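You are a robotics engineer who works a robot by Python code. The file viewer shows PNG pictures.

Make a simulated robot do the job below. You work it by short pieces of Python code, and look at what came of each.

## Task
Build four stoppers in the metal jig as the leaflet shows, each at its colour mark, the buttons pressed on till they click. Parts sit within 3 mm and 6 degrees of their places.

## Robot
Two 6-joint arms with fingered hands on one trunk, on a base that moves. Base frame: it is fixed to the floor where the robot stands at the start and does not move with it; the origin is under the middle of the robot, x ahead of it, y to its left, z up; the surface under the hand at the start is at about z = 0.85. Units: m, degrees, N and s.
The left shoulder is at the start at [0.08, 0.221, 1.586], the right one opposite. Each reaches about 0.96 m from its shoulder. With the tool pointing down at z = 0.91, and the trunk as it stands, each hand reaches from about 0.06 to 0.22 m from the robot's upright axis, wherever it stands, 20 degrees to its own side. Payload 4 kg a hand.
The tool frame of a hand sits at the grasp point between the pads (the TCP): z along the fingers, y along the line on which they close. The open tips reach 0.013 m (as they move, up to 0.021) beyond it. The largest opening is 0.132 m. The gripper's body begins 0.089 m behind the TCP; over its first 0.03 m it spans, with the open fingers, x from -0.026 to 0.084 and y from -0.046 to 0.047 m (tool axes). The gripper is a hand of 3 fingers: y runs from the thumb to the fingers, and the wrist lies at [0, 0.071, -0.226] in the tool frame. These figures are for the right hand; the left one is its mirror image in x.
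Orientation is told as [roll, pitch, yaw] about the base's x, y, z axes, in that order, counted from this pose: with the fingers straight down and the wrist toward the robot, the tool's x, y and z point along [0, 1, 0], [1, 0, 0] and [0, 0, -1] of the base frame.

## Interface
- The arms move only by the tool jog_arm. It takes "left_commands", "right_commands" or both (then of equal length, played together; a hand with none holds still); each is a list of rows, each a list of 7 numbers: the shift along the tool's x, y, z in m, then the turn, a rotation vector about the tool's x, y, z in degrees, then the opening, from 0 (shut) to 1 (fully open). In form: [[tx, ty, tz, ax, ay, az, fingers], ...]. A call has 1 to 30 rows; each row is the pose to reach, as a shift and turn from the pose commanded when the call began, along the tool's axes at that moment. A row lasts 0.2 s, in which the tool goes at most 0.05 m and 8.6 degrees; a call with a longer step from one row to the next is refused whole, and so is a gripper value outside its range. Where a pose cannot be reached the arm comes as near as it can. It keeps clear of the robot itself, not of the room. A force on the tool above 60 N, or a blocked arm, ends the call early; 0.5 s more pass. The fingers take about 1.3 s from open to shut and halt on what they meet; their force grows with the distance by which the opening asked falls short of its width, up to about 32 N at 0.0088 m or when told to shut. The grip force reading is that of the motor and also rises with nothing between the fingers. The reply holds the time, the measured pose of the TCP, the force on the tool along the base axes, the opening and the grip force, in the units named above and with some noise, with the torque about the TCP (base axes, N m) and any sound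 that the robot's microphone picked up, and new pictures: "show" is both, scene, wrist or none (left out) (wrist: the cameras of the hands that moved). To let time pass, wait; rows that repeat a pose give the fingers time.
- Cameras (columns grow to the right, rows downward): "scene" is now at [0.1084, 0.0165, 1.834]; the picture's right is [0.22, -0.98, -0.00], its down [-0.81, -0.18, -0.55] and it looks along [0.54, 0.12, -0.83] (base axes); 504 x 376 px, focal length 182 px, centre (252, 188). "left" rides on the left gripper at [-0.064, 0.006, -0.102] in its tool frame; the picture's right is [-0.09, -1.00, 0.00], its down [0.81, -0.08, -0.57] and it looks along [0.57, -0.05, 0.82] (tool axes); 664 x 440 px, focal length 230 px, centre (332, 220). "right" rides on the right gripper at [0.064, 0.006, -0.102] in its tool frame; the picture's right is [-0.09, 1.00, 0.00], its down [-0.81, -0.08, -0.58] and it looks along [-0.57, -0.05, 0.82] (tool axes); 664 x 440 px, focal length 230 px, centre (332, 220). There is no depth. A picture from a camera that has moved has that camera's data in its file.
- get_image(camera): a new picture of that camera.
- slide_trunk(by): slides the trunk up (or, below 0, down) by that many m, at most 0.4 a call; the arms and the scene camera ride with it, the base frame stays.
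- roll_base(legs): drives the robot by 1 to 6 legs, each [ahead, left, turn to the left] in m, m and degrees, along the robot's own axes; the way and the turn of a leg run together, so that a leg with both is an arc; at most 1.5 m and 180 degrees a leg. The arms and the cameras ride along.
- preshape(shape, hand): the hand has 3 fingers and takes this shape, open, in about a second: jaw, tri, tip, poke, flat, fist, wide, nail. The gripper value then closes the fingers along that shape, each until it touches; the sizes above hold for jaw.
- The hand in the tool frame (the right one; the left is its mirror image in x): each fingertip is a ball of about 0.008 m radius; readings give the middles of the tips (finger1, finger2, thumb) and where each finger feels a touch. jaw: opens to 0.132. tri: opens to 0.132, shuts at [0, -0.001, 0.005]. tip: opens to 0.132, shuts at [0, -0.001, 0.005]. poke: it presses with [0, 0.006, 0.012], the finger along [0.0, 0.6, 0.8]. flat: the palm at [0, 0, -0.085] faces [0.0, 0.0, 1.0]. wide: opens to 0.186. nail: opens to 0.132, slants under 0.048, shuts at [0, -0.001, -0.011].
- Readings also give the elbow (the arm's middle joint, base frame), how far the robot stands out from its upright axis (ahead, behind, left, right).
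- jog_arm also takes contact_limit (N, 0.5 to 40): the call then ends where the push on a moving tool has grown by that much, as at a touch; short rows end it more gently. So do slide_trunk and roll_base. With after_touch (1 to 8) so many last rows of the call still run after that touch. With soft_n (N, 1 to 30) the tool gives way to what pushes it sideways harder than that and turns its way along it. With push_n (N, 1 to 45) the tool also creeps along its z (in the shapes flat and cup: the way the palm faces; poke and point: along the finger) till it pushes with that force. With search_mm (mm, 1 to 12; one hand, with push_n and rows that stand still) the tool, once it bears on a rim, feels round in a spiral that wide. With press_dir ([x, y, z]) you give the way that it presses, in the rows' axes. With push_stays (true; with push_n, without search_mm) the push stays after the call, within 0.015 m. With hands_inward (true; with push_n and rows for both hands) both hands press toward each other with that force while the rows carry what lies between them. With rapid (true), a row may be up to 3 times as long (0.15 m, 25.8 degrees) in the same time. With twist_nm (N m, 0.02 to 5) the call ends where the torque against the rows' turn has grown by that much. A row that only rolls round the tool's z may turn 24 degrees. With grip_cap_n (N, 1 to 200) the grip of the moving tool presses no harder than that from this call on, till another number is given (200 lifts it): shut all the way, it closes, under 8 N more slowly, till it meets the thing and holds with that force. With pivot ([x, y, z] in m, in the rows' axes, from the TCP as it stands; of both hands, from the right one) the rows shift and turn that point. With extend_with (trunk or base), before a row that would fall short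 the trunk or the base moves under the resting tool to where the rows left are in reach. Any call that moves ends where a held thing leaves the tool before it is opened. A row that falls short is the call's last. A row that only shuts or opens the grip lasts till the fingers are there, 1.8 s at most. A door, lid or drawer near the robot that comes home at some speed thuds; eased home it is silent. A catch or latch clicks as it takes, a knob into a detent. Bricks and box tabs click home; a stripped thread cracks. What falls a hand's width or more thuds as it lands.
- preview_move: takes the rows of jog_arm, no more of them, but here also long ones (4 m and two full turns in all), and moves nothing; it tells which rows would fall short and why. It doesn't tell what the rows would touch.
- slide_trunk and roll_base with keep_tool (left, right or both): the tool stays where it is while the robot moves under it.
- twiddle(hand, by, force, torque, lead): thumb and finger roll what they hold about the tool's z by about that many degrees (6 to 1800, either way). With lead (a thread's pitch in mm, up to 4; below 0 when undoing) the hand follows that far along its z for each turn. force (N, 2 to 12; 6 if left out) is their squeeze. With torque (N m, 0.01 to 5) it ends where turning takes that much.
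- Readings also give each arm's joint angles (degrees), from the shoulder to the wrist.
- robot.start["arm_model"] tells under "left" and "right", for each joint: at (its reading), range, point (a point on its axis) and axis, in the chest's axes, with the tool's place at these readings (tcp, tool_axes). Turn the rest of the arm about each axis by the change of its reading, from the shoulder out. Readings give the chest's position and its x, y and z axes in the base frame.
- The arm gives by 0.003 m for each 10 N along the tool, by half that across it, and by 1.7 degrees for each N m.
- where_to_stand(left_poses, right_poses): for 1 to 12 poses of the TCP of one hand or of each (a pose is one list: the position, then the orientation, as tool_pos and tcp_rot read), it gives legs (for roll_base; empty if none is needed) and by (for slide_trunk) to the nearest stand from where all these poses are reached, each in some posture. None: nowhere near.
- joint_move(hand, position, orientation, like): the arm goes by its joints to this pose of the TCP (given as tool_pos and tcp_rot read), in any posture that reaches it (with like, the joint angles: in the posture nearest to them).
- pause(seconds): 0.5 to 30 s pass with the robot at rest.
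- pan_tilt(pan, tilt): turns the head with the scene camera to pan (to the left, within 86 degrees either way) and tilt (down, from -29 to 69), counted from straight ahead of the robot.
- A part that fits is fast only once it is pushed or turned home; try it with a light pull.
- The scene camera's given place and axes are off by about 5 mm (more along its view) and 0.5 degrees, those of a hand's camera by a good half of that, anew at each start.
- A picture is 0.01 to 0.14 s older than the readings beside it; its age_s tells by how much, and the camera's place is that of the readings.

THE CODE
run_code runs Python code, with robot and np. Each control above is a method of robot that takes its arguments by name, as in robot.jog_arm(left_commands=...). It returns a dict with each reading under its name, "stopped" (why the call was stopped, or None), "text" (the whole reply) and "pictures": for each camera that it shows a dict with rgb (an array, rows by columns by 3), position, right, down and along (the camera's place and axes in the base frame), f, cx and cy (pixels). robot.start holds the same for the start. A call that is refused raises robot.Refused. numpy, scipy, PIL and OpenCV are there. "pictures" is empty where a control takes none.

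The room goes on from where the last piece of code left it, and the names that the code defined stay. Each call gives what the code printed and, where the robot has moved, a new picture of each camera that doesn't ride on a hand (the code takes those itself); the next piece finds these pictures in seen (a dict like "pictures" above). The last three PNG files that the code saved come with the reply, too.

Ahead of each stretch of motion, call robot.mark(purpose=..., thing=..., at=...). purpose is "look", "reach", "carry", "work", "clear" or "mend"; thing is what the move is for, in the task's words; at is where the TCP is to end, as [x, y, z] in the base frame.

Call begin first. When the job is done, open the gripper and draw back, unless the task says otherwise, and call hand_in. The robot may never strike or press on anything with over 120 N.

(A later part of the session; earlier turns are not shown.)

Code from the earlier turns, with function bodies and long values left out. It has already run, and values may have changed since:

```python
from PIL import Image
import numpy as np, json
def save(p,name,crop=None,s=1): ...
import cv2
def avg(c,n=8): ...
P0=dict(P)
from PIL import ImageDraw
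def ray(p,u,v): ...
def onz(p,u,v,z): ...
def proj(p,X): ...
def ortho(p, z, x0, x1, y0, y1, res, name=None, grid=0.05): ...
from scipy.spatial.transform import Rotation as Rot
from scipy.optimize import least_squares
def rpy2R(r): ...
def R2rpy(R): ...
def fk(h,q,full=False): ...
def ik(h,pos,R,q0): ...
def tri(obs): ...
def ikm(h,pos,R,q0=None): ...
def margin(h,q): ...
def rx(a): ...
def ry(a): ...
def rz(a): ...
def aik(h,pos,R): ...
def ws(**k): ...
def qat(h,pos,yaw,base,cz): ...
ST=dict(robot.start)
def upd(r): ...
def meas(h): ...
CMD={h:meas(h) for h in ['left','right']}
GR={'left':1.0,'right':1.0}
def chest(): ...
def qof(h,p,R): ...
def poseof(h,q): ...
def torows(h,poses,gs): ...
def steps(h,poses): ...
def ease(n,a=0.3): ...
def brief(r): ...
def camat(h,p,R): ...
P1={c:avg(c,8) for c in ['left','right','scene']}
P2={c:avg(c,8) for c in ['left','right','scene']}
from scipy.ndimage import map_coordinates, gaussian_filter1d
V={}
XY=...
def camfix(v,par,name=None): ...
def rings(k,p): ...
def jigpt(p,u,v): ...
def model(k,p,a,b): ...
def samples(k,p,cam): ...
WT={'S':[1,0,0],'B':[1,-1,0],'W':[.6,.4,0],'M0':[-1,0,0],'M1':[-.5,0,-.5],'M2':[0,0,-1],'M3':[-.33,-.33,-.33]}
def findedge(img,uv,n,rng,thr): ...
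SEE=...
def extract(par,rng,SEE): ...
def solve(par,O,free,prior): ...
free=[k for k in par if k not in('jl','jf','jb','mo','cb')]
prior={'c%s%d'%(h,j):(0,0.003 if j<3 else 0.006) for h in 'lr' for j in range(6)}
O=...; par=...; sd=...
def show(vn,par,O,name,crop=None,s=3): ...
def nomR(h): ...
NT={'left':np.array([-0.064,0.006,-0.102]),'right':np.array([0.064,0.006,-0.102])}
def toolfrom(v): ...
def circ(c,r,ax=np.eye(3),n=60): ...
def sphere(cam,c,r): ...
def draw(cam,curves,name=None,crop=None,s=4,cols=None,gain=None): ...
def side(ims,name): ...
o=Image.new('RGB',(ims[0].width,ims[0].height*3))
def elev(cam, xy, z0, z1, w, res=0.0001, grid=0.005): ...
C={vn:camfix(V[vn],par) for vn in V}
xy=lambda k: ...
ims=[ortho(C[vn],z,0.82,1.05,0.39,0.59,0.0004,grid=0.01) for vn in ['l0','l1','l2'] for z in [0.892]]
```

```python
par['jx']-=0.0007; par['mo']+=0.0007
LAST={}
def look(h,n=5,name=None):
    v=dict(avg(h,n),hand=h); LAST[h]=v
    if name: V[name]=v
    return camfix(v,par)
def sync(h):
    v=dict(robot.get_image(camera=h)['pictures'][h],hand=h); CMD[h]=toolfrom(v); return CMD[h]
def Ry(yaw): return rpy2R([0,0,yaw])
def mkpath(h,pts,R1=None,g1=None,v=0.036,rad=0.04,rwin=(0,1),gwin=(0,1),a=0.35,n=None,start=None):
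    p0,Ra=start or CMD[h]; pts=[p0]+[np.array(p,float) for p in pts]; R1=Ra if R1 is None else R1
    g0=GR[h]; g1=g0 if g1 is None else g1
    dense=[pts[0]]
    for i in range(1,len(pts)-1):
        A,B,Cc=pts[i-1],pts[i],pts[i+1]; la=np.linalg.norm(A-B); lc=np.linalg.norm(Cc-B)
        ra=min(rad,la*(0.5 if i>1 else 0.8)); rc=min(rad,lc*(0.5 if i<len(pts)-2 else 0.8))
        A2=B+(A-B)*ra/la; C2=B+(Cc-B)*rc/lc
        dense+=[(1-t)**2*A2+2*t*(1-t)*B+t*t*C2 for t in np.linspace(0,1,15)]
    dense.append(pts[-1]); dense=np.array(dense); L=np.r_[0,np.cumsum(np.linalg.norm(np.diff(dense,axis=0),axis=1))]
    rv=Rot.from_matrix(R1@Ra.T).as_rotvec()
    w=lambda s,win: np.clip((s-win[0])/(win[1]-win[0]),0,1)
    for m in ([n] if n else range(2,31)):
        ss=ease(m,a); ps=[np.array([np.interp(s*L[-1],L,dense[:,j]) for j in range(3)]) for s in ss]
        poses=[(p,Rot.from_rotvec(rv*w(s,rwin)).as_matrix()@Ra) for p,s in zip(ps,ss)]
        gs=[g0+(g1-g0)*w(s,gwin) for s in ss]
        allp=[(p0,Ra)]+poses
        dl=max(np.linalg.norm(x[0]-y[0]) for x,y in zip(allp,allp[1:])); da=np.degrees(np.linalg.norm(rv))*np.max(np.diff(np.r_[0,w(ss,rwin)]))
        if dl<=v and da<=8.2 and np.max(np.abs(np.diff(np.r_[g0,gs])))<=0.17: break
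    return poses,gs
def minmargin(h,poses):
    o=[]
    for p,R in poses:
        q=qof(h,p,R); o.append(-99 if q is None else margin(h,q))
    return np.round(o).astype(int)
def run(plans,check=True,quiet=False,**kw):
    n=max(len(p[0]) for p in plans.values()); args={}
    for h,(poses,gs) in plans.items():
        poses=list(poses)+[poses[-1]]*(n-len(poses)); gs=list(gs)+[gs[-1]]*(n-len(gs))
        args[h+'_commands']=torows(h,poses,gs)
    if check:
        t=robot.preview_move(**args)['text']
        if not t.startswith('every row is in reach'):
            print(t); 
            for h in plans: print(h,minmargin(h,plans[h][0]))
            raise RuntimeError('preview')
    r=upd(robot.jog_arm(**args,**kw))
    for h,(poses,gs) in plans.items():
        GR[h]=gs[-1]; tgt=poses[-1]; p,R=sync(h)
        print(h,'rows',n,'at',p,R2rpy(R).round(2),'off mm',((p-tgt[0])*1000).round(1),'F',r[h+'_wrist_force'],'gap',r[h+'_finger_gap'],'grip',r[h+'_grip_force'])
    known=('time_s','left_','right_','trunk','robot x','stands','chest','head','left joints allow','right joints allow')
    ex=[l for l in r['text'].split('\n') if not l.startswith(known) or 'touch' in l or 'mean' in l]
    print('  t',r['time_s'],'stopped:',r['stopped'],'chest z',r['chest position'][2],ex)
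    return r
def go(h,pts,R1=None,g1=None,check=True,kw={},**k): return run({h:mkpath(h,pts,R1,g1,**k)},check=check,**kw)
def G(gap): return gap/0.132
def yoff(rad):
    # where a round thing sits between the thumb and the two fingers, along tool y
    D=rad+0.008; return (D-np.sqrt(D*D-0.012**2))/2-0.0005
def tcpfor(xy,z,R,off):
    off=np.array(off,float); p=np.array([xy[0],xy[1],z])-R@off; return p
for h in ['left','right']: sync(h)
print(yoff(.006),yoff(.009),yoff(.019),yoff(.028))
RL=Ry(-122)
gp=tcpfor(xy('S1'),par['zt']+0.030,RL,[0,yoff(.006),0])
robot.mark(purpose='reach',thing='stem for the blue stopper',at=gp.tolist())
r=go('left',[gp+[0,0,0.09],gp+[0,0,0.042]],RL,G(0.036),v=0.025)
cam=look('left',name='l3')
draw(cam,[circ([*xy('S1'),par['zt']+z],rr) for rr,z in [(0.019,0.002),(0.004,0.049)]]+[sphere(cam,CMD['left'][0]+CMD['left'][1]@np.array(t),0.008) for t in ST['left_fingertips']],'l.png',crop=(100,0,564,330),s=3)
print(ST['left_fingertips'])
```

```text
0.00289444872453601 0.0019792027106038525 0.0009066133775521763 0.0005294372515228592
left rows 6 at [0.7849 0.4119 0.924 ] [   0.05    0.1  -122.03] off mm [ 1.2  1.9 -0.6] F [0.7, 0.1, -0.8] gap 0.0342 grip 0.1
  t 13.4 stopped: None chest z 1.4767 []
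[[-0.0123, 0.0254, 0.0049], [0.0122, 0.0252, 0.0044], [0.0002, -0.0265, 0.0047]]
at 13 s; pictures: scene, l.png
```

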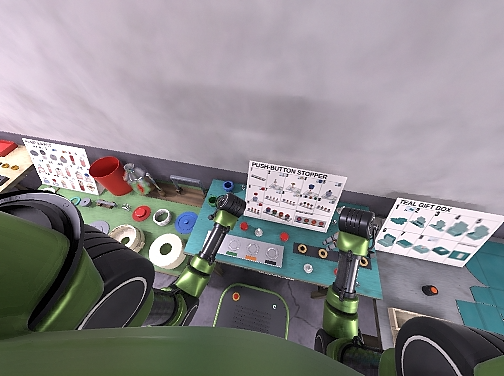

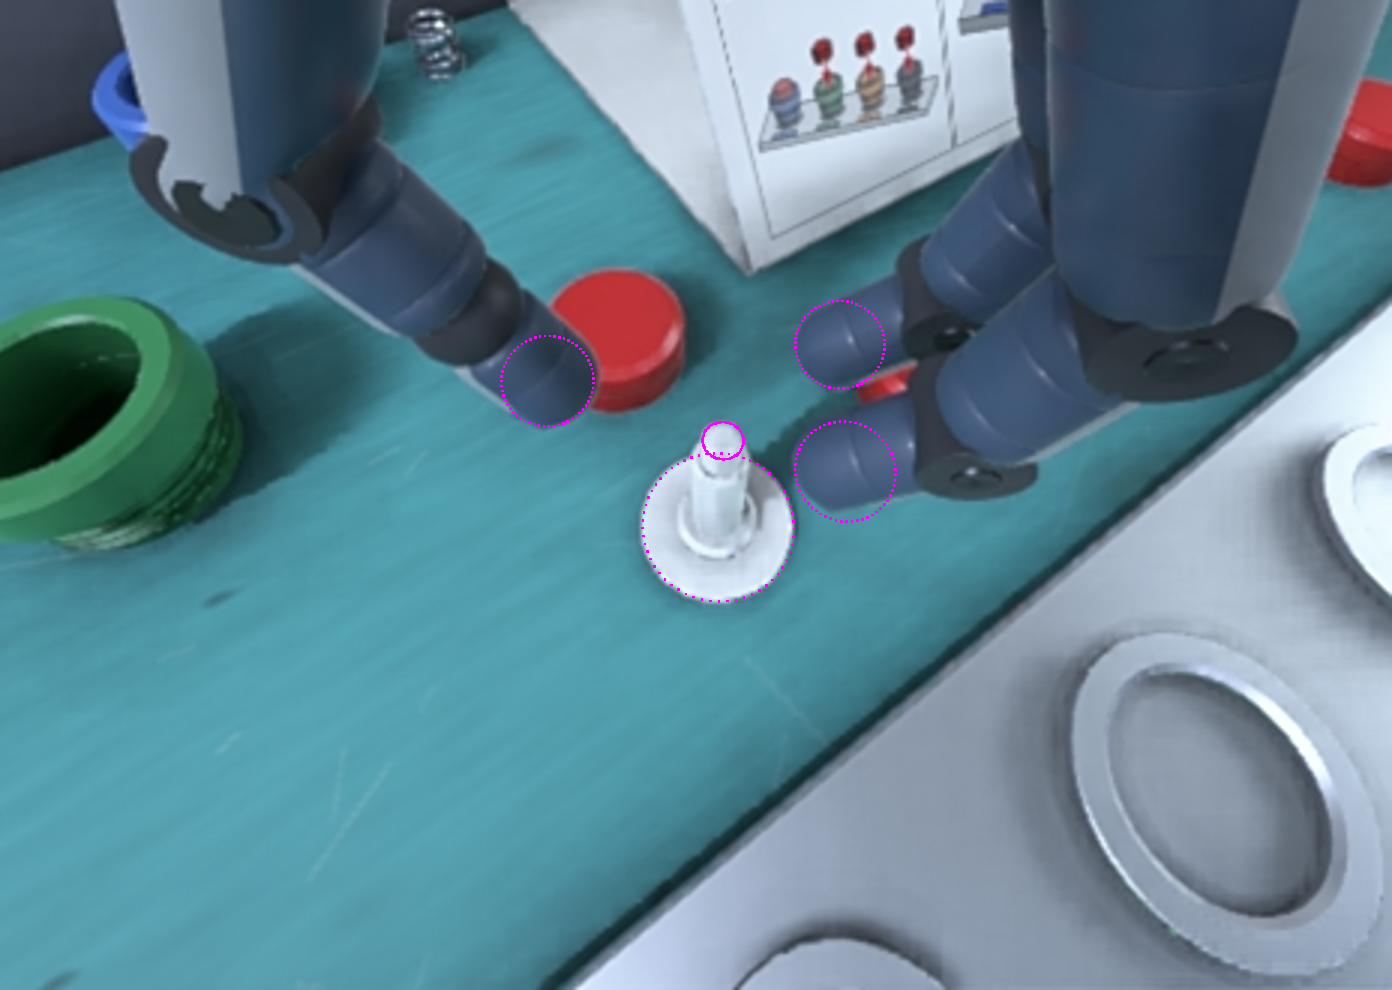

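```python
def fitobj(k,vn,p=None,rngs=(4,2.5,1.5),fr='xy'):
    p=dict(p or par)
    for rng in rngs:
        O=extract(p,rng,{vn:k}); p,res,sd=solve(p,O,[k+c for c in fr],{})
    return np.array([p[k+c] for c in fr]),len(res),float(np.median(abs(res)))
s,n_,e_=fitobj('S1','l3'); print(s,xy('S1'),n_,e_)
def shut(h,cap,n=1,**kw):
    r=upd(robot.jog_arm(**{h+'_commands':[[0,0,0,0,0,0,0.0]]*n},grip_cap_n=cap,**kw)); GR[h]=0.0; p,R=sync(h)
    print('shut',p,'gap',r[h+'_finger_gap'],'grip',r[h+'_grip_force'],'F',r[h+'_wrist_force'],'tips',r[h+'_fingertips'],r['stopped'],
          [l for l in r['text'].split('\n') if 'touch' in l or not l.startswith(('time_s','left','right','trunk','robot x','stands','chest','head'))])
    return r
gp=tcpfor(s,par['zt']+0.029,RL,[0,yoff(.006),0])
r=go('left',[gp],RL,G(0.024),v=0.015)
cam=look('left',name='l4'); print(fitobj('S1','l4'))
def tips(h,cam): return [sphere(cam,CMD[h][0]+CMD[h][1]@np.array(t),0.008) for t in ST[h+'_fingertips']]
i1=draw(cam,[circ([*s,par['zt']+z],rr) for rr,z in [(0.019,0.002),(0.004,0.049)]]+tips('left',cam),None,crop=(250,130,410,290),s=4)
print(CMD['left'][1].T@(np.r_[s,CMD['left'][0][2]]-CMD['left'][0]))
i1.save('l.png')
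```

```text
[0.7827 0.4078] (np.float64(0.7821579023433547), np.float64(0.4076216579618681)) 42 0.1355895602691978
left rows 4 at [0.7825 0.4101 0.8816] [  -0.13   -0.02 -122.05] off mm [-1.7 -0.1  0. ] F [-0.2, -0.9, -0.4] gap 0.0243 grip 0.0
  t 14.7 stopped: None chest z 1.4767 []
(array([0.7821, 0.4073]), 37, 0.12617482167558827)
[ 0.0014  0.0019 -0.    ]
at 15 s; pictures: scene, l.png
```

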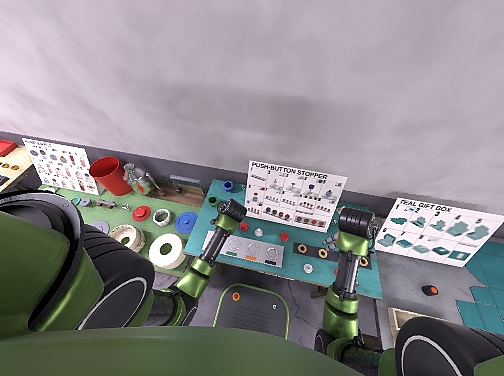

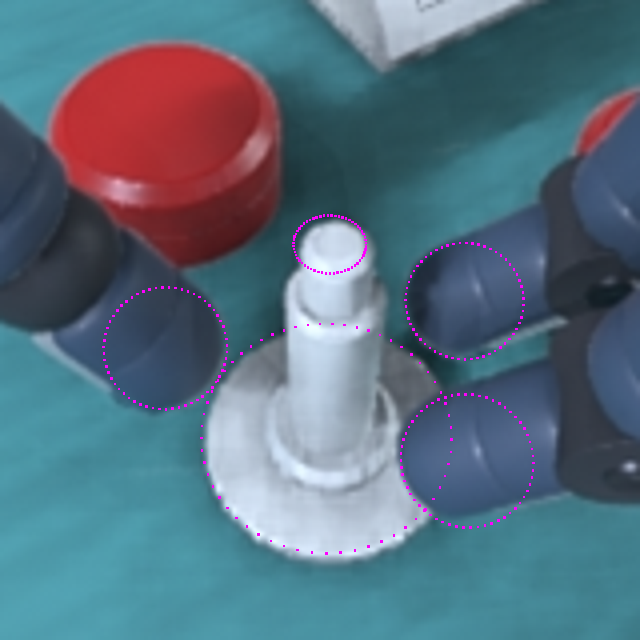

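```python
r=shut('left',8)
cam=look('left',name='l5'); print(fitobj('S1','l5'))
s5=fitobj('S1','l5')[0]
print(CMD['left'][1].T@(np.r_[s5,CMD['left'][0][2]]-CMD['left'][0]))
draw(cam,[circ([*s5,par['zt']+z],rr) for rr,z in [(0.019,0.002),(0.004,0.049)]]+tips('left',cam),'l.png',crop=(250,130,410,290),s=5)
print(r['text'])
```

```text
shut [0.7824 0.4102 0.8816] gap 0.0005 grip 6.0 F [0.0, -0.4, -0.5] tips [[-0.0115, 0.0083, 0.0054], [0.0122, 0.011, 0.0053], [-0.0001, -0.0075, 0.0043]] None ['left_touch: [[-0.0046, 0.0061, 0.0053], [0.0054, 0.0077, 0.005], [0.0001, -0.0012, 0.0041]]']
(array([0.7813, 0.4063]), 27, 0.14181160186968558)
[ 0.0011  0.0039 -0.    ]
time_s: 16.3
left_tool_pos: [0.7823, 0.4107, 0.8802]
left_tcp_rot: [-0.3, -0.1, -121.9]
left_wrist_force: [0.0, -0.4, -0.5]
left_mean force: [-0.13, -0.17, 0.06]
left_wrist_torque: [0.02, 0.03, 0.02]
left_finger_gap: 0.0005
left_grip_force: 6.0
left_shape: jaw
left_fingertips: [[-0.0115, 0.0083, 0.0054], [0.0122, 0.011, 0.0053], [-0.0001, -0.0075, 0.0043]]
left_touch: [[-0.0046, 0.0061, 0.0053], [0.0054, 0.0077, 0.005], [0.0001, -0.0012, 0.0041]]
left_joint angles: [-13.5, -10.2, 0.0, 107.5, -36.5, -80.5, -113.7]
left_elbow: [0.4025, 0.3972, 1.1061]
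right_tool_pos: [0.7935, -0.0783, 1.034]
right_tcp_rot: [-0.4, 0.1, 120.0]
right_wrist_force: [-0.7, -0.3, 0.4]
right_mean force: [-0.05, 0.11, 0.12]
right_wrist_torque: [0.04, 0.0, 0.0]
right_finger_gap: 0.1316
right_grip_force: 0.1
right_shape: jaw
right_fingertips: [[0.0114, 0.073, 0.0047], [-0.0115, 0.0737, 0.0052], [0.0001, -0.0753, 0.0035]]
right_joint angles: [-0.4, -10.0, 0.0, 133.5, -37.0, -101.7, -128.3]
right_elbow: [0.4504, -0.0485, 1.1014]
left joints allow a turn about the tool's z of: [50.0, -50.0]
trunk travel left (down, up): [-0.729, 0.111]
robot x, y, heading: [0.3737, 0.1606, 6.3]
stands out: [0.474, 0.29, 0.307, 0.367]
chest position: [0.3764, 0.1639, 1.4767]
chest axes: [[0.9946, 0.104, -0.0013], [-0.104, 0.9946, 0.0001], [0.0013, 0.0, 1.0]]
head pan, tilt: [12.6, 56.1]
at 16 s; pictures: scene, l.png
```

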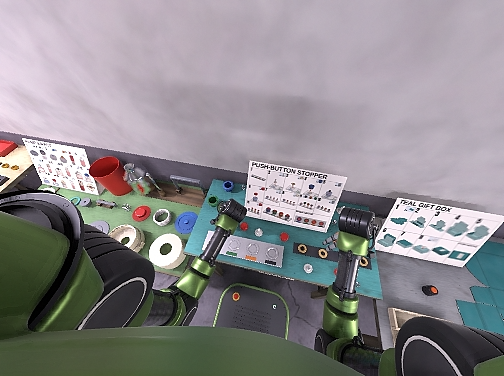

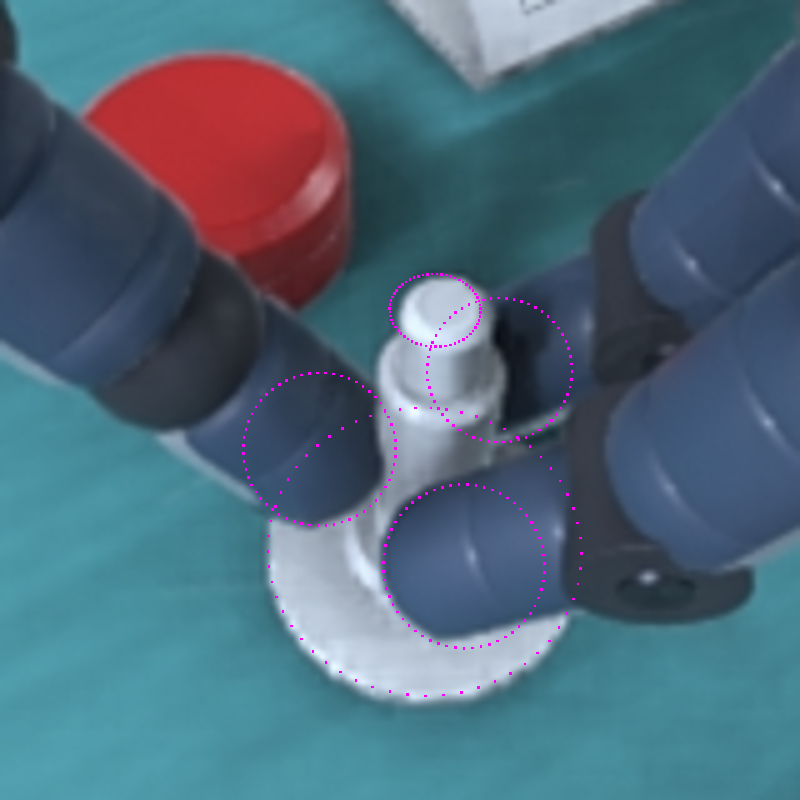

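```python
def seat(i,p=None):
    p=p or par; return jigpt(p,0,(1.5-i)*p['jp'])
print([seat(i) for i in range(4)])
off=np.array([0.0008,0.0042,0.0]); hb=CMD['left'][0][2]-par['zt']
S=seat(0); hp=tcpfor(S,S[2]+hb+0.011,RL,off)
robot.mark(purpose='carry',thing='stem to the blue seat',at=(hp-[0,0,0.011]).tolist())
p0=CMD['left'][0]
r=go('left',[[p0[0],p0[1],0.928],[hp[0],hp[1],0.928],hp],RL,v=0.025,rad=0.02)
cam=look('left',name='l6')
def held(h,off): return CMD[h][0]+CMD[h][1]@np.array(off)
def stemcurves(h,off,hb):
    p,R=CMD[h]; return [circ(held(h,off+[0,0,hb-z]),rr,R) for rr,z in [(0.019,0.002),(0.004,0.049)]]
def seatcurves(i): return [circ(seat(i)+[0,0,0.004],0.027),circ(seat(i)+[0,0,0.004],0.0215)]
draw(cam,stemcurves('left',off,hb)+seatcurves(0)+seatcurves(1),'l.png',crop=(150,60,430,290),s=4,cols=[(255,0,255)]*2+[(255,0,0)]*4)
print(ST['left_touch'])
```

```text
[array([0.6801, 0.438 , 0.8642]), array([0.6899, 0.3485, 0.8642]), array([0.6996, 0.259 , 0.8642]), array([0.7093, 0.1695, 0.8642])]
left rows 9 at [0.6828 0.4411 0.9032] [  -0.22   -0.03 -121.97] off mm [ 1.1 -0.9 -1.1] F [-0.4, 0.6, -0.2] gap 0.0005 grip 5.8
  t 18.6 stopped: None chest z 1.4767 ['left_touch: [[-0.0049, 0.0082, 0.0052], [0.0066, 0.009, 0.0055], [0.0001, 0.0012, 0.0043]]']
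[[-0.0049, 0.0082, 0.0052], [0.0066, 0.009, 0.0055], [0.0001, 0.0012, 0.0043]]
at 19 s; pictures: scene, l.png
```

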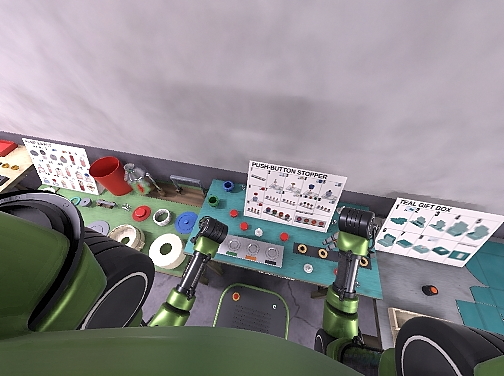

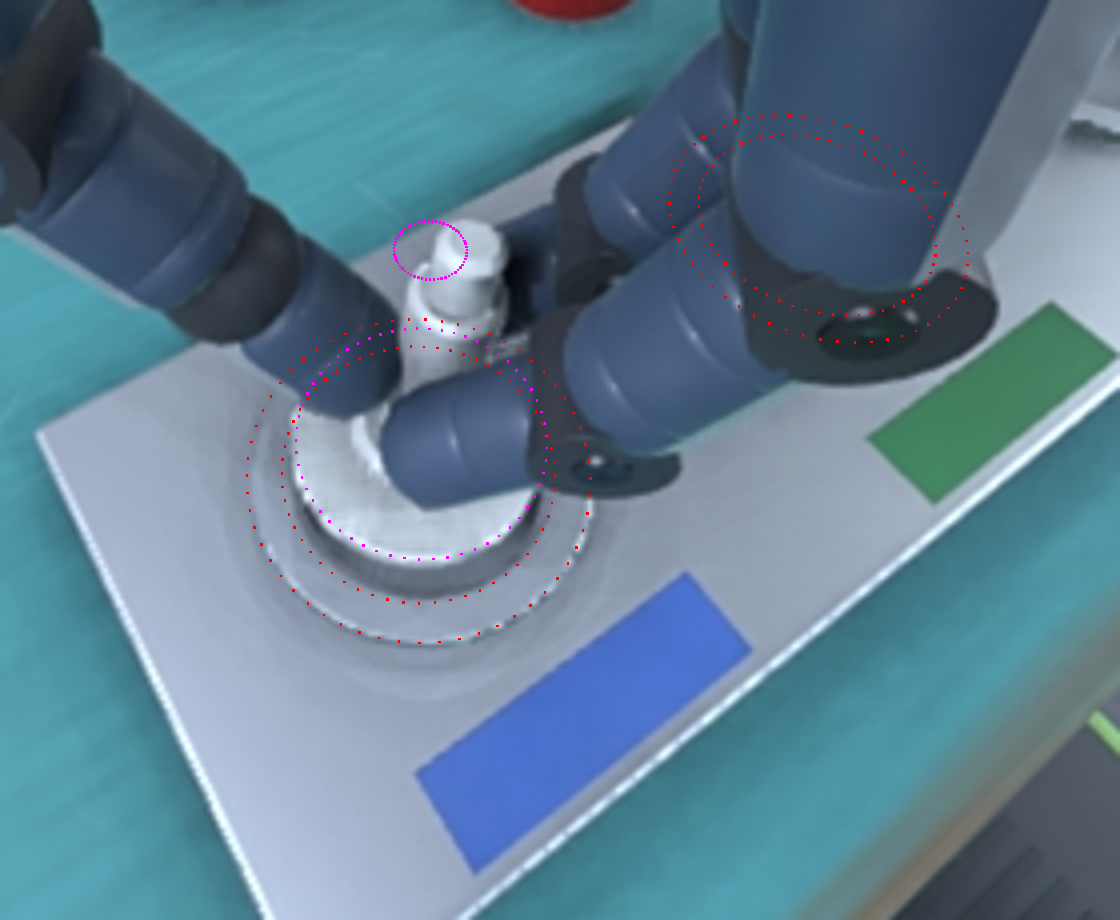

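```python
off=np.array([0.0005,0.0038,0.0])
tp=tcpfor(S,S[2]+hb-0.003,RL,off); p0=CMD['left'][0]; print(tp-p0)
def lower(h,tp,lim,R=None,side_at=0.004,step=0.003,**kw):
    p0,Ra=CMD[h]; R=Ra if R is None else R; H=p0[2]-tp[2]; n=max(2,int(np.ceil(H/step)))
    poses=[]
    for i in range(1,n+1):
        z=p0[2]-H*i/n; w=min(1,(p0[2]-z)/side_at); xy_=p0[:2]+(tp[:2]-p0[:2])*w
        poses.append((np.r_[xy_,z],Rot.from_rotvec(Rot.from_matrix(R@Ra.T).as_rotvec()*w).as_matrix()@Ra))
    return run({h:(poses,[GR[h]]*n)},contact_limit=lim,**kw)
r=lower('left',tp,2.5,side_at=0.003)
cam=look('left',name='l7')
draw(cam,stemcurves('left',off,hb)+seatcurves(0),'l.png',crop=(230,90,430,290),s=5,cols=[(255,0,255)]*2+[(255,0,0)]*4)
print('foot z',CMD['left'][0][2]-hb, r['text'])
```

```text
[-0.0011  0.0004 -0.0129]
left rows 5 at [0.6821 0.4417 0.8957] [  -0.12   -0.06 -122.01] off mm [0.4 0.2 5.4] F [-0.3, -0.8, 0.5] gap 0.0013 grip 6.6
  t 20.3 stopped: stopped in row 5 (left hand): the force on the tool changed by as much as was asked; the commanded pose now lies on the row's line, as far along as the tool got chest z 1.4767 ['left_touch: [[-0.0053, 0.0065, 0.0041], [0.0066, 0.0098, 0.0054], [0.0002, 0.0012, 0.0029]]', "stopped in row 5 (left hand): the force on the tool changed by as much as was asked; the commanded pose now lies on the row's line, as far along as the tool got"]
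foot z 0.8665369405571266 time_s: 20.3
left_tool_pos: [0.6816, 0.4417, 0.8954]
left_tcp_rot: [-0.2, -0.1, -121.9]
left_wrist_force: [-0.3, -0.8, 0.5]
left_wrist_torque: [0.01, -0.01, 0.0]
left_finger_gap: 0.0013
left_grip_force: 6.6
left_shape: jaw
left_fingertips: [[-0.0115, 0.0061, 0.0038], [0.0122, 0.011, 0.0053], [-0.0002, -0.0065, 0.0028]]
left_touch: [[-0.0053, 0.0065, 0.0041], [0.0066, 0.0098, 0.0054], [0.0002, 0.0012, 0.0029]]
left_joint angles: [-8.8, -26.3, 0.0, 122.1, -35.3, -76.5, -116.7]
left_elbow: [0.3006, 0.3954, 1.126]
right_tool_pos: [0.7934, -0.0783, 1.0341]
right_tcp_rot: [-0.4, 0.1, 120.0]
right_wrist_force: [-0.5, 0.1, 0.0]
right_wrist_torque: [-0.02, 0.04, -0.02]
right_finger_gap: 0.1316
right_grip_force: 0.0
right_shape: jaw
right_fingertips: [[0.0114, 0.073, 0.0047], [-0.0115, 0.0737, 0.0052], [0.0001, -0.0753, 0.0035]]
right_joint angles: [-0.4, -9.9, 0.0, 133.5, -37.0, -101.7, -128.3]
right_elbow: [0.4504, -0.0485, 1.1014]
left joints allow a turn about the tool's z of: [40.0, -50.0]
trunk travel left (down, up): [-0.73, 0.11]
robot x, y, heading: [0.3737, 0.1606, 6.3]
stands out: [0.434, 0.29, 0.303, 0.366]
chest position: [0.3759, 0.1639, 1.4767]
chest axes: [[0.9946, 0.1039, -0.0009], [-0.1039, 0.9946, 0.0001], [0.0009, 0.0, 1.0]]
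head pan, tilt: [12.6, 56.1]
stopped in row 5 (left hand): the force on the tool changed by as much as was asked; the commanded pose now lies on the row's line, as far along as the tool got
at 20 s; pictures: scene, l.png
```

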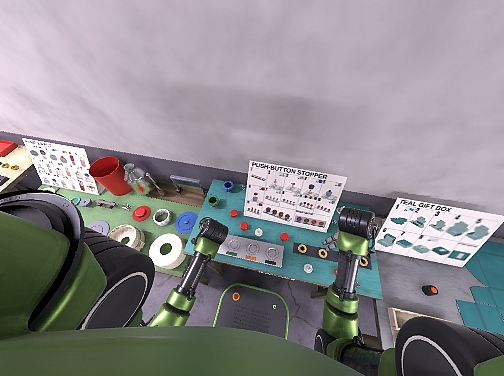

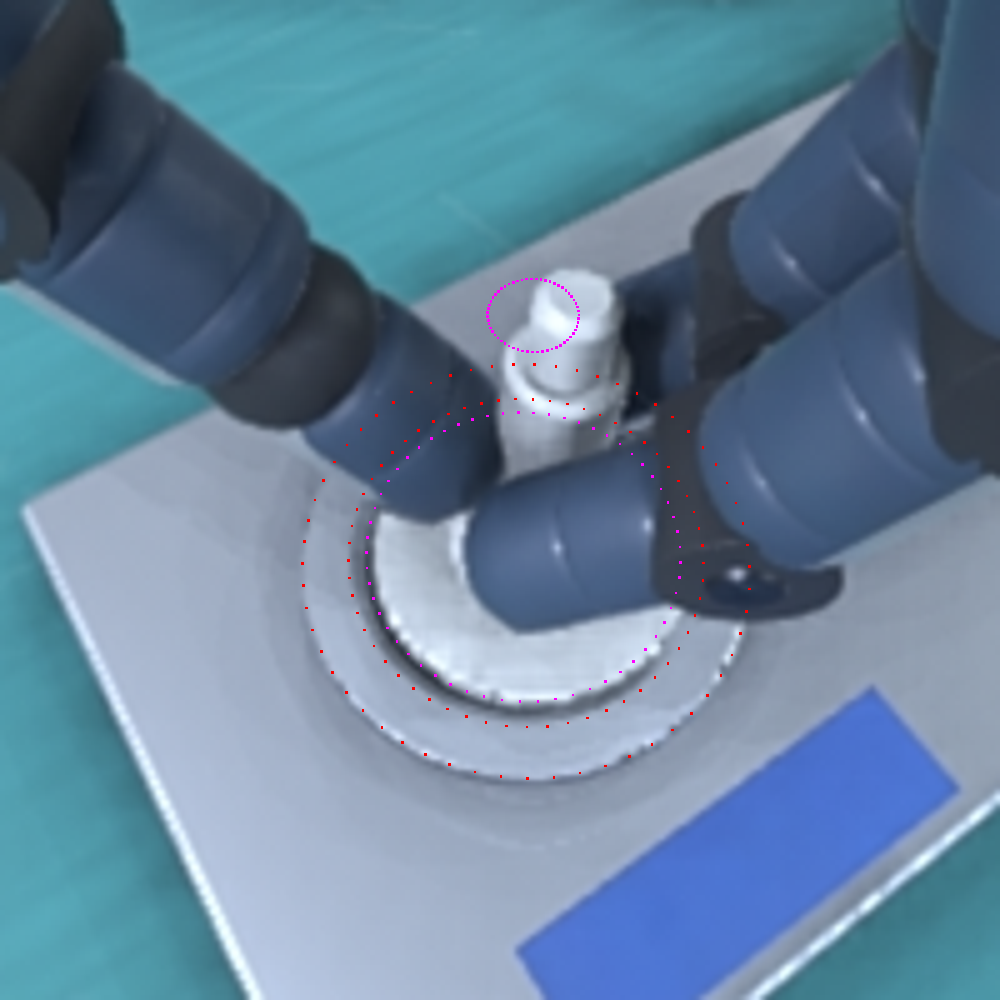

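```python
def opn(h,gap,n=1):
    g0=GR[h]
    r=upd(robot.jog_arm(**{h+'_commands':[[0,0,0,0,0,0,G(gap)]]*n})); GR[h]=G(gap); p,R=sync(h)
    print('open',p,'gap',r[h+'_finger_gap'],'F',r[h+'_wrist_force'],r['stopped'],
          [l for l in r['text'].split('\n') if 'touch' in l or not l.startswith(('time_s','left','right','trunk','robot x','stands','chest','head'))])
    return r
robot.mark(purpose='clear',thing='stem in the blue seat',at=[0.70,0.66,1.0])
r=opn('left',0.03)
cam=look('left',name='l8')
def stemat(P_): return [circ(P_+[0,0,z],rr) for rr,z in [(0.019,0.002),(0.004,0.049)]]
draw(cam,stemat(seat(0))+seatcurves(0),'l.png',crop=(230,90,430,290),s=5,cols=[(255,0,255)]*2+[(255,0,0)]*4)
```

```text
open [0.6818 0.4414 0.8952] gap 0.0311 F [0.4, 0.2, -0.5] None []
at 21 s; pictures: scene, l.png
```

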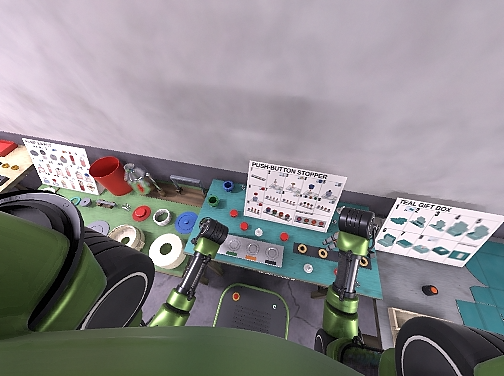

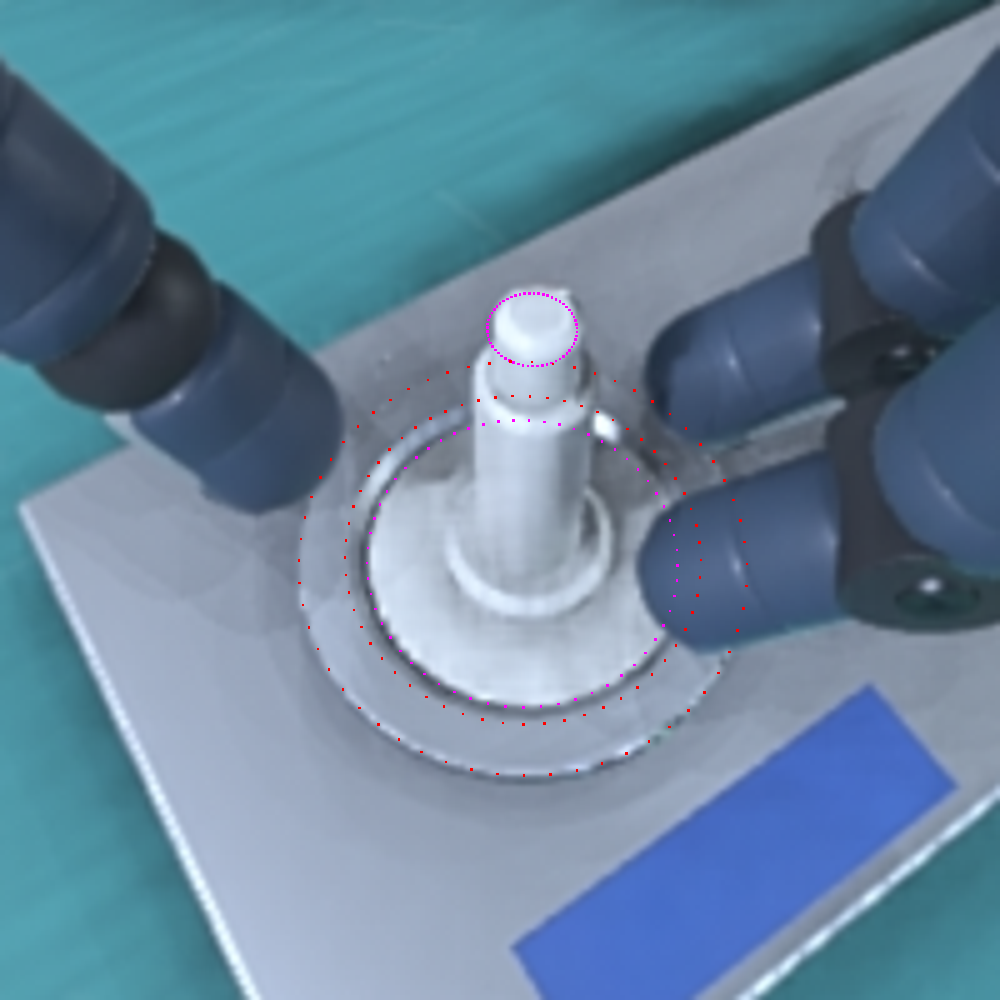

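```python
sync('right'); p0=CMD['left'][0]
LP=np.array([0.72,0.66,1.0])
pl=mkpath('left',[[p0[0],p0[1],0.975],LP],Ry(-100),G(0.075),rad=0.035,rwin=(.25,1),gwin=(.3,1))
RW=Ry(104)
wz=par['zt']+par['zw']+par['tw']/2
gp=tcpfor(xy('W1'),wz+0.0046,RW,[0,yoff(.019),0])
pr=mkpath('right',[gp+[0,0,0.09],gp+[0,0,0.03]],RW,G(0.054),n=len(pl[0]),rwin=(.3,1),gwin=(0,.9))
print(minmargin('left',pl[0]),minmargin('right',pr[0]),steps('right',pr[0]))
robot.mark(purpose='reach',thing='washer for the blue stopper',at=gp.tolist())
r=run({'left':pl,'right':pr})
cam=look('right',name='r3'); look('left',name='l9')
w=fitobj('W1','r3'); print(w,xy('W1'))
draw(cam,[circ([*w[0],par['zt']+par['zw']+par['tw']],par['rw'])]+tips('right',cam),'r.png',crop=(200,60,464,290),s=4)
Image.fromarray(LAST['left']['rgb']).rotate(180).resize((1328,880),Image.BICUBIC).save('l.png')
```

```text
[25 21 17 14 15 17 19 22 25 27 27] [14 14 14 13 10  8  6  6  7  8  8] (np.float64(0.023716874973714823), np.float64(2.7872865886231044))
left rows 11 at [0.7196 0.6599 0.9991] [ -0.02  -0.13 -99.62] off mm [-0.4 -0.1 -0.9] F [0.5, -0.2, 0.1] gap 0.0745 grip 0.0
right rows 11 at [0.7725 0.0425 0.8981] [ -0.03  -0.18 104.1 ] off mm [-1.   2.9  0.5] F [-0.1, -0.1, 0.4] gap 0.0518 grip 0.0
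  t 24.6 stopped: None chest z 1.4778 []
(array([0.7723, 0.0408]), 48, 0.3875348976831686) (np.float64(0.7732854593276062), np.float64(0.040521833347108065))
at 25 s; pictures: scene, r.png, l.png
```

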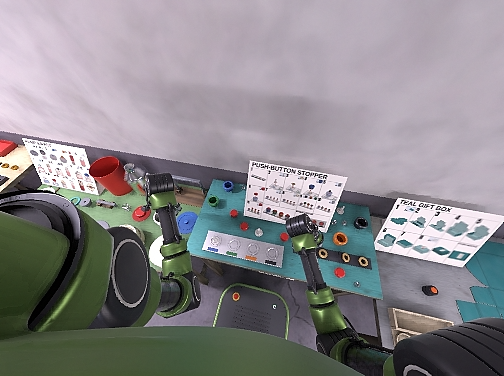

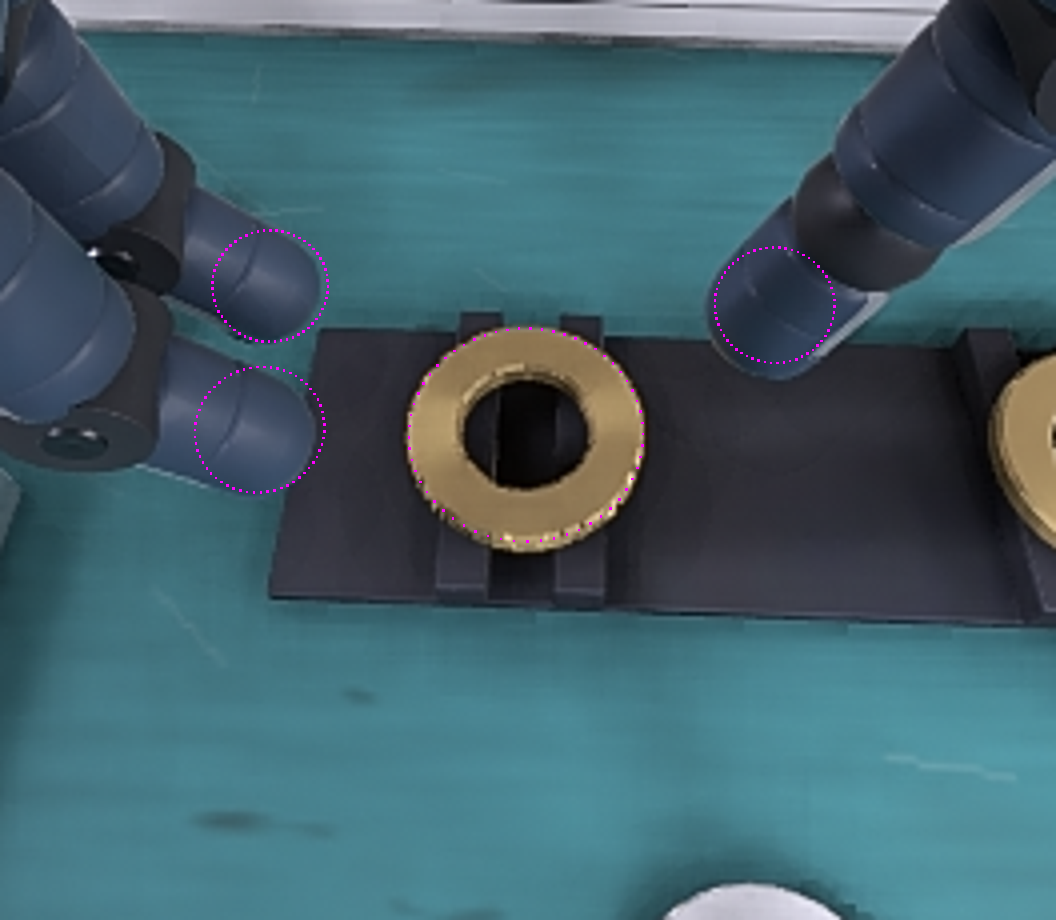

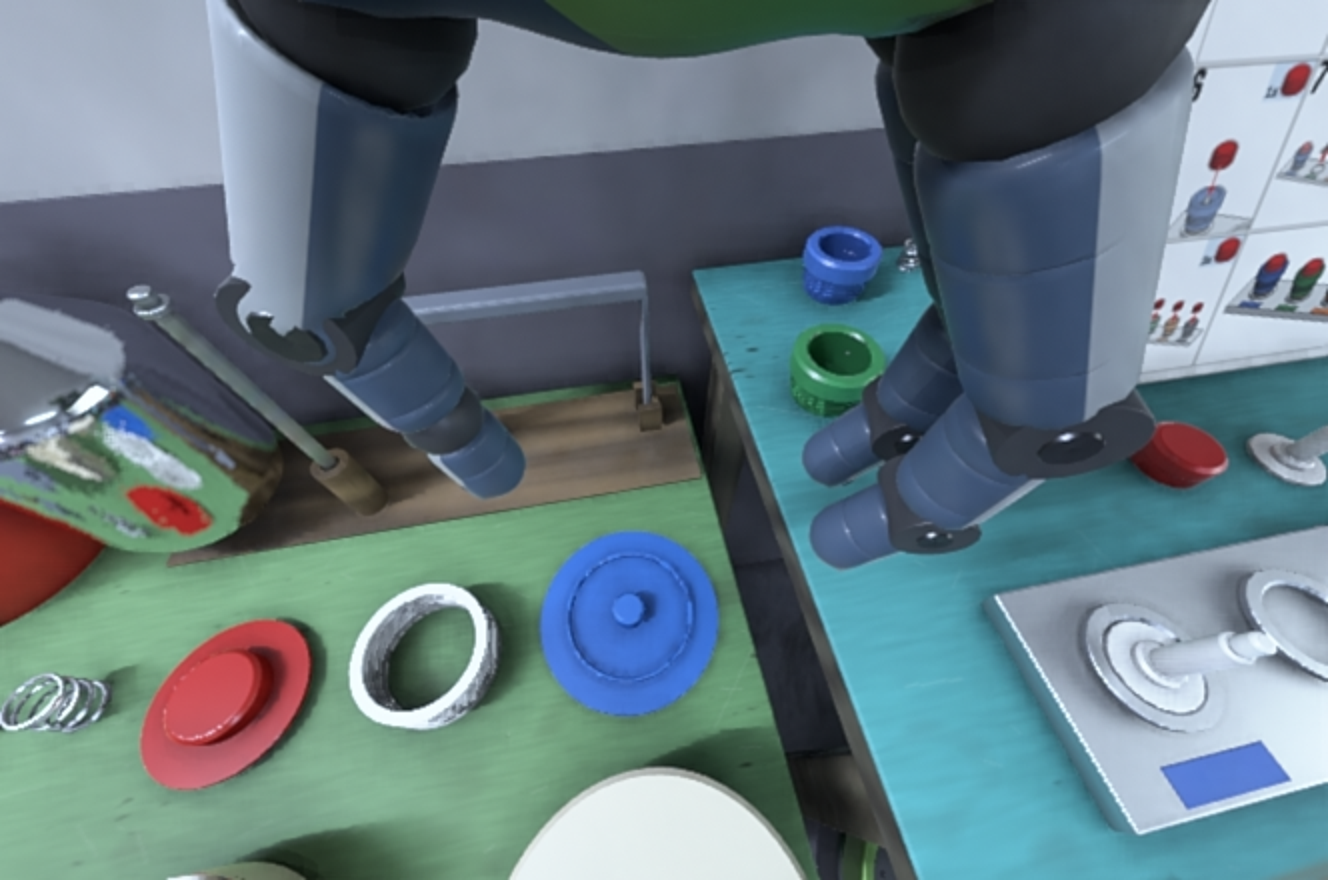

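```python
SEE2=dict(SEE); SEE2.update(l3='S1 B1',r3='W1',l6='M0 M1',l8='M0',l9='M0 B2 S2')
for vn in SEE2:
    for j in range(6): par['%s_%d'%(vn,j)]=0.0
pv=['%s_%d'%(vn,j) for vn in SEE2 for j in range(6)]
prior2=dict(prior); prior2.update({k:(0,0.0005 if int(k[-1])<3 else 0.001) for k in pv})
prior2.update(td=(0.003,0.001))
p2=dict(par)
for rng in [2.5,1.5]:
    O=extract(p2,rng,SEE2); p2,res,sd=solve(p2,O,free+pv,prior2); print(rng,len(res),np.median(abs(res)),res.std())
print({k:(round(float(p2[k]),4),round(float(sd[k]),4)) for k in free})
for vn in SEE2: print(vn,np.array([p2['%s_%d'%(vn,j)] for j in range(6)])*1000)
c3=camfix(V['r3'],p2,'r3'); c2=camfix(V['r2'],p2,'r2'); c1=camfix(V['r1'],p2,'r1')
def og(c,z): 
    c=dict(c,rgb=np.clip(c['rgb'].astype(float)*2.2,0,255).astype(np.uint8)); return ortho(c,z,0.735,0.81,0.0,0.09,0.0002,grid=0.01)
o=Image.new('RGB',(1350,750))
for i,z in enumerate([p2['zt']+0.001,p2['zt']+0.008]):
    for j,c in enumerate([c1,c2,c3]): o.paste(og(c,z),(j*450,i*375))
o.save('s.png')
```

```text
2.5 2474 0.14110981560179983 0.30295407746771846
1.5 2470 0.12897147103320397 0.27403488095115647
{'zt': (0.8557, 0.0021), 'rd': (0.0191, 0.0), 'td': (0.0014, 0.0002), 'rb': (0.0194, 0.0), 'hb': (0.017, 0.0002), 'rw': (0.019, 0.0001), 'zw': (0.0087, 0.0006), 'tw': (0.0031, 0.0003), 'jx': (0.694, 0.0005), 'jy': (0.3035, 0.0005), 'jth': (0.111, 0.0014), 'jp': (0.09, 0.0001), 'jz': (0.0116, 0.0002), 'ml': (0.0248, 0.0001), 'mw': (0.0069, 0.0), 'S1x': (0.781, 0.0006), 'S1y': (0.4074, 0.0006), 'S2x': (0.786, 0.0005), 'S2y': (0.2568, 0.0004), 'S3x': (0.6984, 0.0004), 'S3y': (-0.0006, 0.0004), 'S4x': (1.0375, 0.0008), 'S4y': (-0.1175, 0.0006), 'B1x': (0.8398, 0.0006), 'B1y': (0.4091, 0.0006), 'B2x': (0.7903, 0.0005), 'B2y': (0.3347, 0.0005), 'B3x': (0.8011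, 0.0004), 'B3y': (0.1329, 0.0004), 'B4x': (0.7235, 0.0005), 'B4y': (-0.1314, 0.0005), 'W1x': (0.7733, 0.0004), 'W1y': (0.0407, 0.0004), 'W2x': (0.782, 0.0005), 'W2y': (-0.0529, 0.0004), 'W4x': (0.8032, 0.0007), 'W4y': (-0.2284, 0.0007), 'cl0': (-0.0008, 0.0007), 'cl1': (0.0027, 0.0011), 'cl2': (0.0001, 0.0017), 'cl3': (-0.0006, 0.0013), 'cl4': (0.0011, 0.0012), 'cl5': (0.0036, 0.0013), 'cr0': (-0.0024, 0.0005), 'cr1': (0.0008, 0.0011), 'cr2': (-0.0027, 0.0016), 'cr3': (-0.0002, 0.0013), 'cr4': (0.0005, 0.0012), 'cr5': (0.0037, 0.0013)}
l0 [ 0.1478  0.5345 -0.2537  0.2301 -0.2803  0.4394]
l1 [ 1.088  -0.6751 -0.3693  0.3347 -0.0485 -1.2236]
l2 [-0.1594 -0.2168  0.5431  0.7217  1.3008 -0.2688]
r0 [ 0.2623 -0.2994  0.2416 -0.1978  0.322  -0.2213]
r1 [-0.5405  0.4672 -0.1549 -0.8608  0.3867 -0.2892]
r2 [ 0.2408  0.2968 -0.9694  0.8323 -0.7055  0.7349]
l3 [-0.2232  0.0467 -0.4568 -0.1618 -0.1244  0.1422]
r3 [-0.1393 -0.4124  0.4142  0.2052 -0.0767 -0.0108]
l6 [ 0.3582  0.2139 -0.1985 -0.2906 -0.3855  0.1257]
l8 [-0.3518 -0.183   0.9243  0.0125 -0.1036  0.0001]
l9 [-0.3147  0.2446  0.2751 -1.0266  0.1422  0.5076]
at 25 s; pictures: s.png
```

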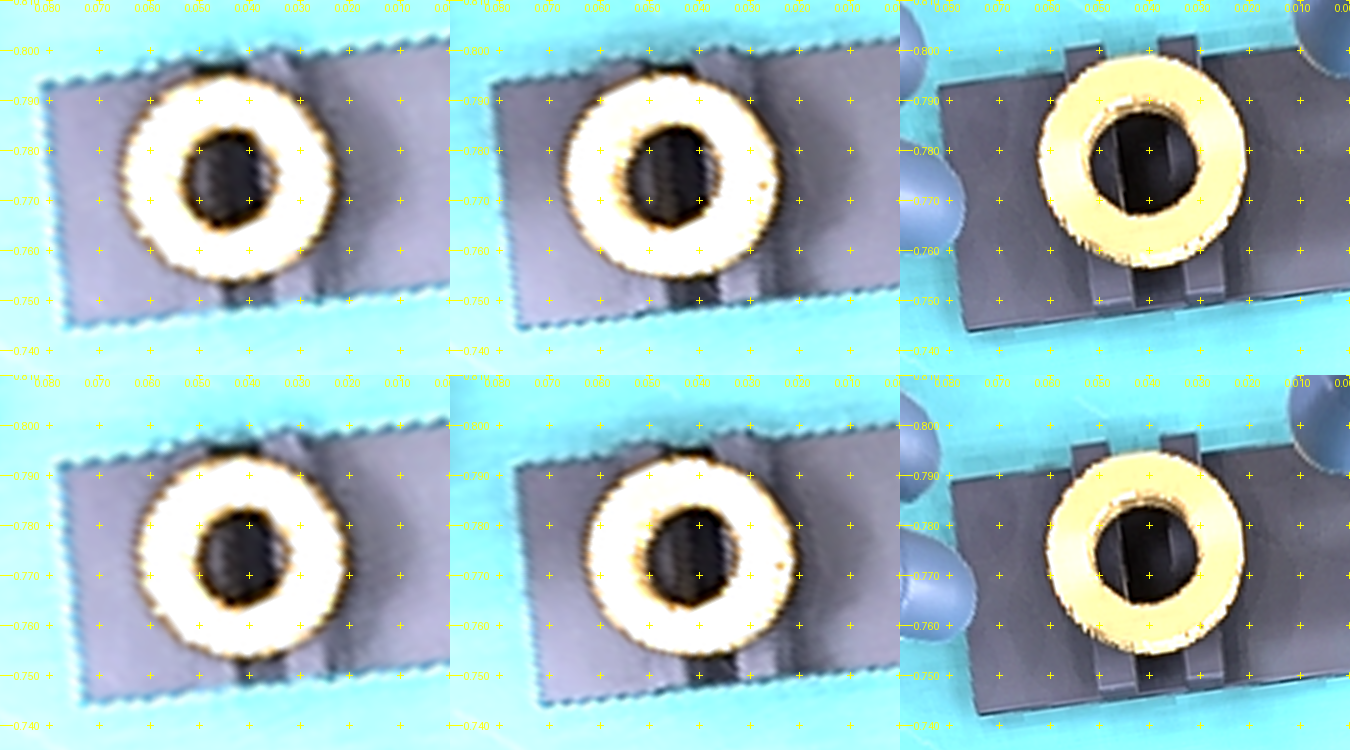

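```python
def findedge3(rgb,uv,n,rng,thr):
    s=np.arange(-rng-1.5,rng+1.51,0.125); pts=uv[:,None]+n[:,None]*s[None,:,None]; g=0
    for c in range(3):
        pr=map_coordinates(rgb[...,c].astype(float),[pts[...,1]-.5,pts[...,0]-.5],order=1,mode='nearest')
        g=g+(gaussian_filter1d(pr,5,axis=1,order=1)*8)**2
    g=np.sqrt(g); g[:,:12]=0; g[:,-12:]=0
    j=np.argmax(g,1); gm=g[np.arange(len(j)),j]
    return uv+n*s[j][:,None],(gm>thr)&(j>12)&(j<len(s)-13)
TIPS={'l0':robot.start['left_fingertips'],'l1':robot.start['left_fingertips'],'l2':robot.start['left_fingertips'],
      'r0':robot.start['right_fingertips'],'r1':robot.start['right_fingertips'],'r2':robot.start['right_fingertips'],
      'l3':[[-0.0123,0.0254,0.0049],[0.0122,0.0252,0.0044],[0.0002,-0.0265,0.0047]],'r3':ST['right_fingertips'],'l9':ST['left_fingertips']}
print(TIPS['r3'],TIPS['l9'])
def toolcam(h,p):
    M=nomR(h); return camfix(dict(hand=h,position=NT[h],right=M[:,0],down=M[:,1],along=M[:,2],f=230.2,cx=332.,cy=220.),p)
def tipobs(p,rng):
    T=[]
    for vn,tp in TIPS.items():
        h=V[vn]['hand']; cam=toolcam(h,p)
        for c in np.array(tp):
            X=sphere(cam,c,p['rt']); uv=proj(cam,X); c0=proj(cam,c); ax=proj(cam,c+np.array([0,-np.sign(c[1])*0.003,0.003]))-c0; ax/=np.linalg.norm(ax)
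            t=np.gradient(uv,axis=0); n=np.stack([t[:,1],-t[:,0]],1); n/=np.linalg.norm(n,axis=1)[:,None]; n*=np.sign(((uv-c0)*n).sum(1))[:,None]
            pt,ok=findedge3(V[vn]['rgb'],uv,n,rng,7); ok&=(n@ax>0.3)
            if ok.sum()>6: T.append((vn,c,np.where(ok)[0],pt[ok],n[ok]))
    return T
def solve2(par,O,T,free,prior):
    def f(x):
        p=dict(par); p.update(zip(free,x)); cams={vn:camfix(V[vn],p,vn) for vn in set(o[0] for o in O)}; tc={h:toolcam(h,p) for h in NT}
        res=[((pt-proj(cams[vn],model(k,p,a,b)))*n).sum(1)/0.6 for vn,k,a,b,pt,n in O]
        res+=[((pt-proj(tc[V[vn]['hand']],sphere(tc[V[vn]['hand']],c,p['rt'])[i]))*n).sum(1)/3.0 for vn,c,i,pt,n in T]
        return np.concatenate(res+[np.array([(p[k]-m)/s for k,(m,s) in prior.items()])])
    s=least_squares(f,[par[k] for k in free],x_scale=1e-3,loss='soft_l1',max_nfev=20)
    p=dict(par); p.update(zip(free,s.x)); sd=np.sqrt(np.diag(np.linalg.pinv(s.jac.T@s.jac)))
    return p,s.fun,dict(zip(free,sd))
p3=dict(par,rt=0.008)
for rng in [3.5,2]:
    O=extract(p3,rng,SEE2); T=tipobs(p3,rng+.5); p3,res,sd=solve2(p3,O,T,free+pv+['rt'],prior2)
print({k:(round(float(p3[k]),4),round(float(sd[k]),4)) for k in free+['rt']})
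for h in NT: print(h,toolcam(h,p3)['position'],toolcam(h,par)['position'],toolcam(h,p2)['position'])
ims=[]
for vn in ['r3','l3']:
    h=V[vn]['hand']; cam=dict(toolcam(h,p3),rgb=V[vn]['rgb'])
    draw(cam,[sphere(cam,np.array(c),p3['rt']) for c in TIPS[vn]],h[0]+'.png',crop=(240,140,430,250),s=6)
```

```text
[[0.0113, 0.0337, 0.0057], [-0.0117, 0.0339, 0.0061], [0.0002, -0.0363, 0.0038]] [[-0.0124, 0.0455, 0.0046], [0.0114, 0.0453, 0.0047], [-0.0008, -0.046, 0.0043]]
{'zt': (0.8518, 0.0006), 'rd': (0.0191, 0.0001), 'td': (0.0015, 0.0002), 'rb': (0.0194, 0.0001), 'hb': (0.0171, 0.0002), 'rw': (0.019, 0.0001), 'zw': (0.0089, 0.0007), 'tw': (0.0032, 0.0004), 'jx': (0.6946, 0.0003), 'jy': (0.3037, 0.0003), 'jth': (0.11, 0.001), 'jp': (0.0901, 0.0001), 'jz': (0.0117, 0.0002), 'ml': (0.0249, 0.0001), 'mw': (0.0069, 0.0), 'S1x': (0.7819, 0.0003), 'S1y': (0.4076, 0.0003), 'S2x': (0.7868, 0.0003), 'S2y': (0.2568, 0.0003), 'S3x': (0.6987, 0.0004), 'S3y': (-0.0011, 0.0003), 'S4x': (1.0384, 0.0008), 'S4y': (-0.1185, 0.0005), 'B1x': (0.8409, 0.0004), 'B1y': (0.4093, 0.0003), 'B2x': (0.7912, 0.0003), 'B2y': (0.3349, 0.0003), 'B3x': (0.8018, 0.0004), 'B3y': (0.1327, 0.0003), 'B4x': (0.7237, 0.0005), 'B4y': (-0.1321, 0.0004), 'W1x': (0.7737, 0.0004), 'W1y': (0.0401, 0.0004), 'W2x': (0.7824, 0.0005), 'W2y': (-0.0535, 0.0004), 'W4x': (0.8034, 0.0007), 'W4y': (-0.2294, 0.0006), 'cl0': (0.0001, 0.0002), 'cl1': (0.0015, 0.0002), 'cl2': (0.0033, 0.0005), 'cl3': (0.0005, 0.0013), 'cl4': (0.0006, 0.0011), 'cl5': (0.0041, 0.0011), 'cr0': (-0.0033, 0.0002), 'cr1': (-0.0017, 0.0003), 'cr2': (-0.0007, 0.0005), 'cr3': (-0.0016, 0.0014), 'cr4': (-0.0003, 0.0011), 'cr5': (0.0041, 0.0011), 'rt': (0.0083, 0.0002)}
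left [-0.0609  0.0056 -0.1001] [-0.0599  0.0058 -0.1011] [-0.0617  0.0066 -0.1034]
right [ 0.0661  0.0029 -0.1016] [ 0.0678  0.0046 -0.1022] [ 0.0651  0.0037 -0.1047]
at 25 s; pictures: r.png, l.png
```

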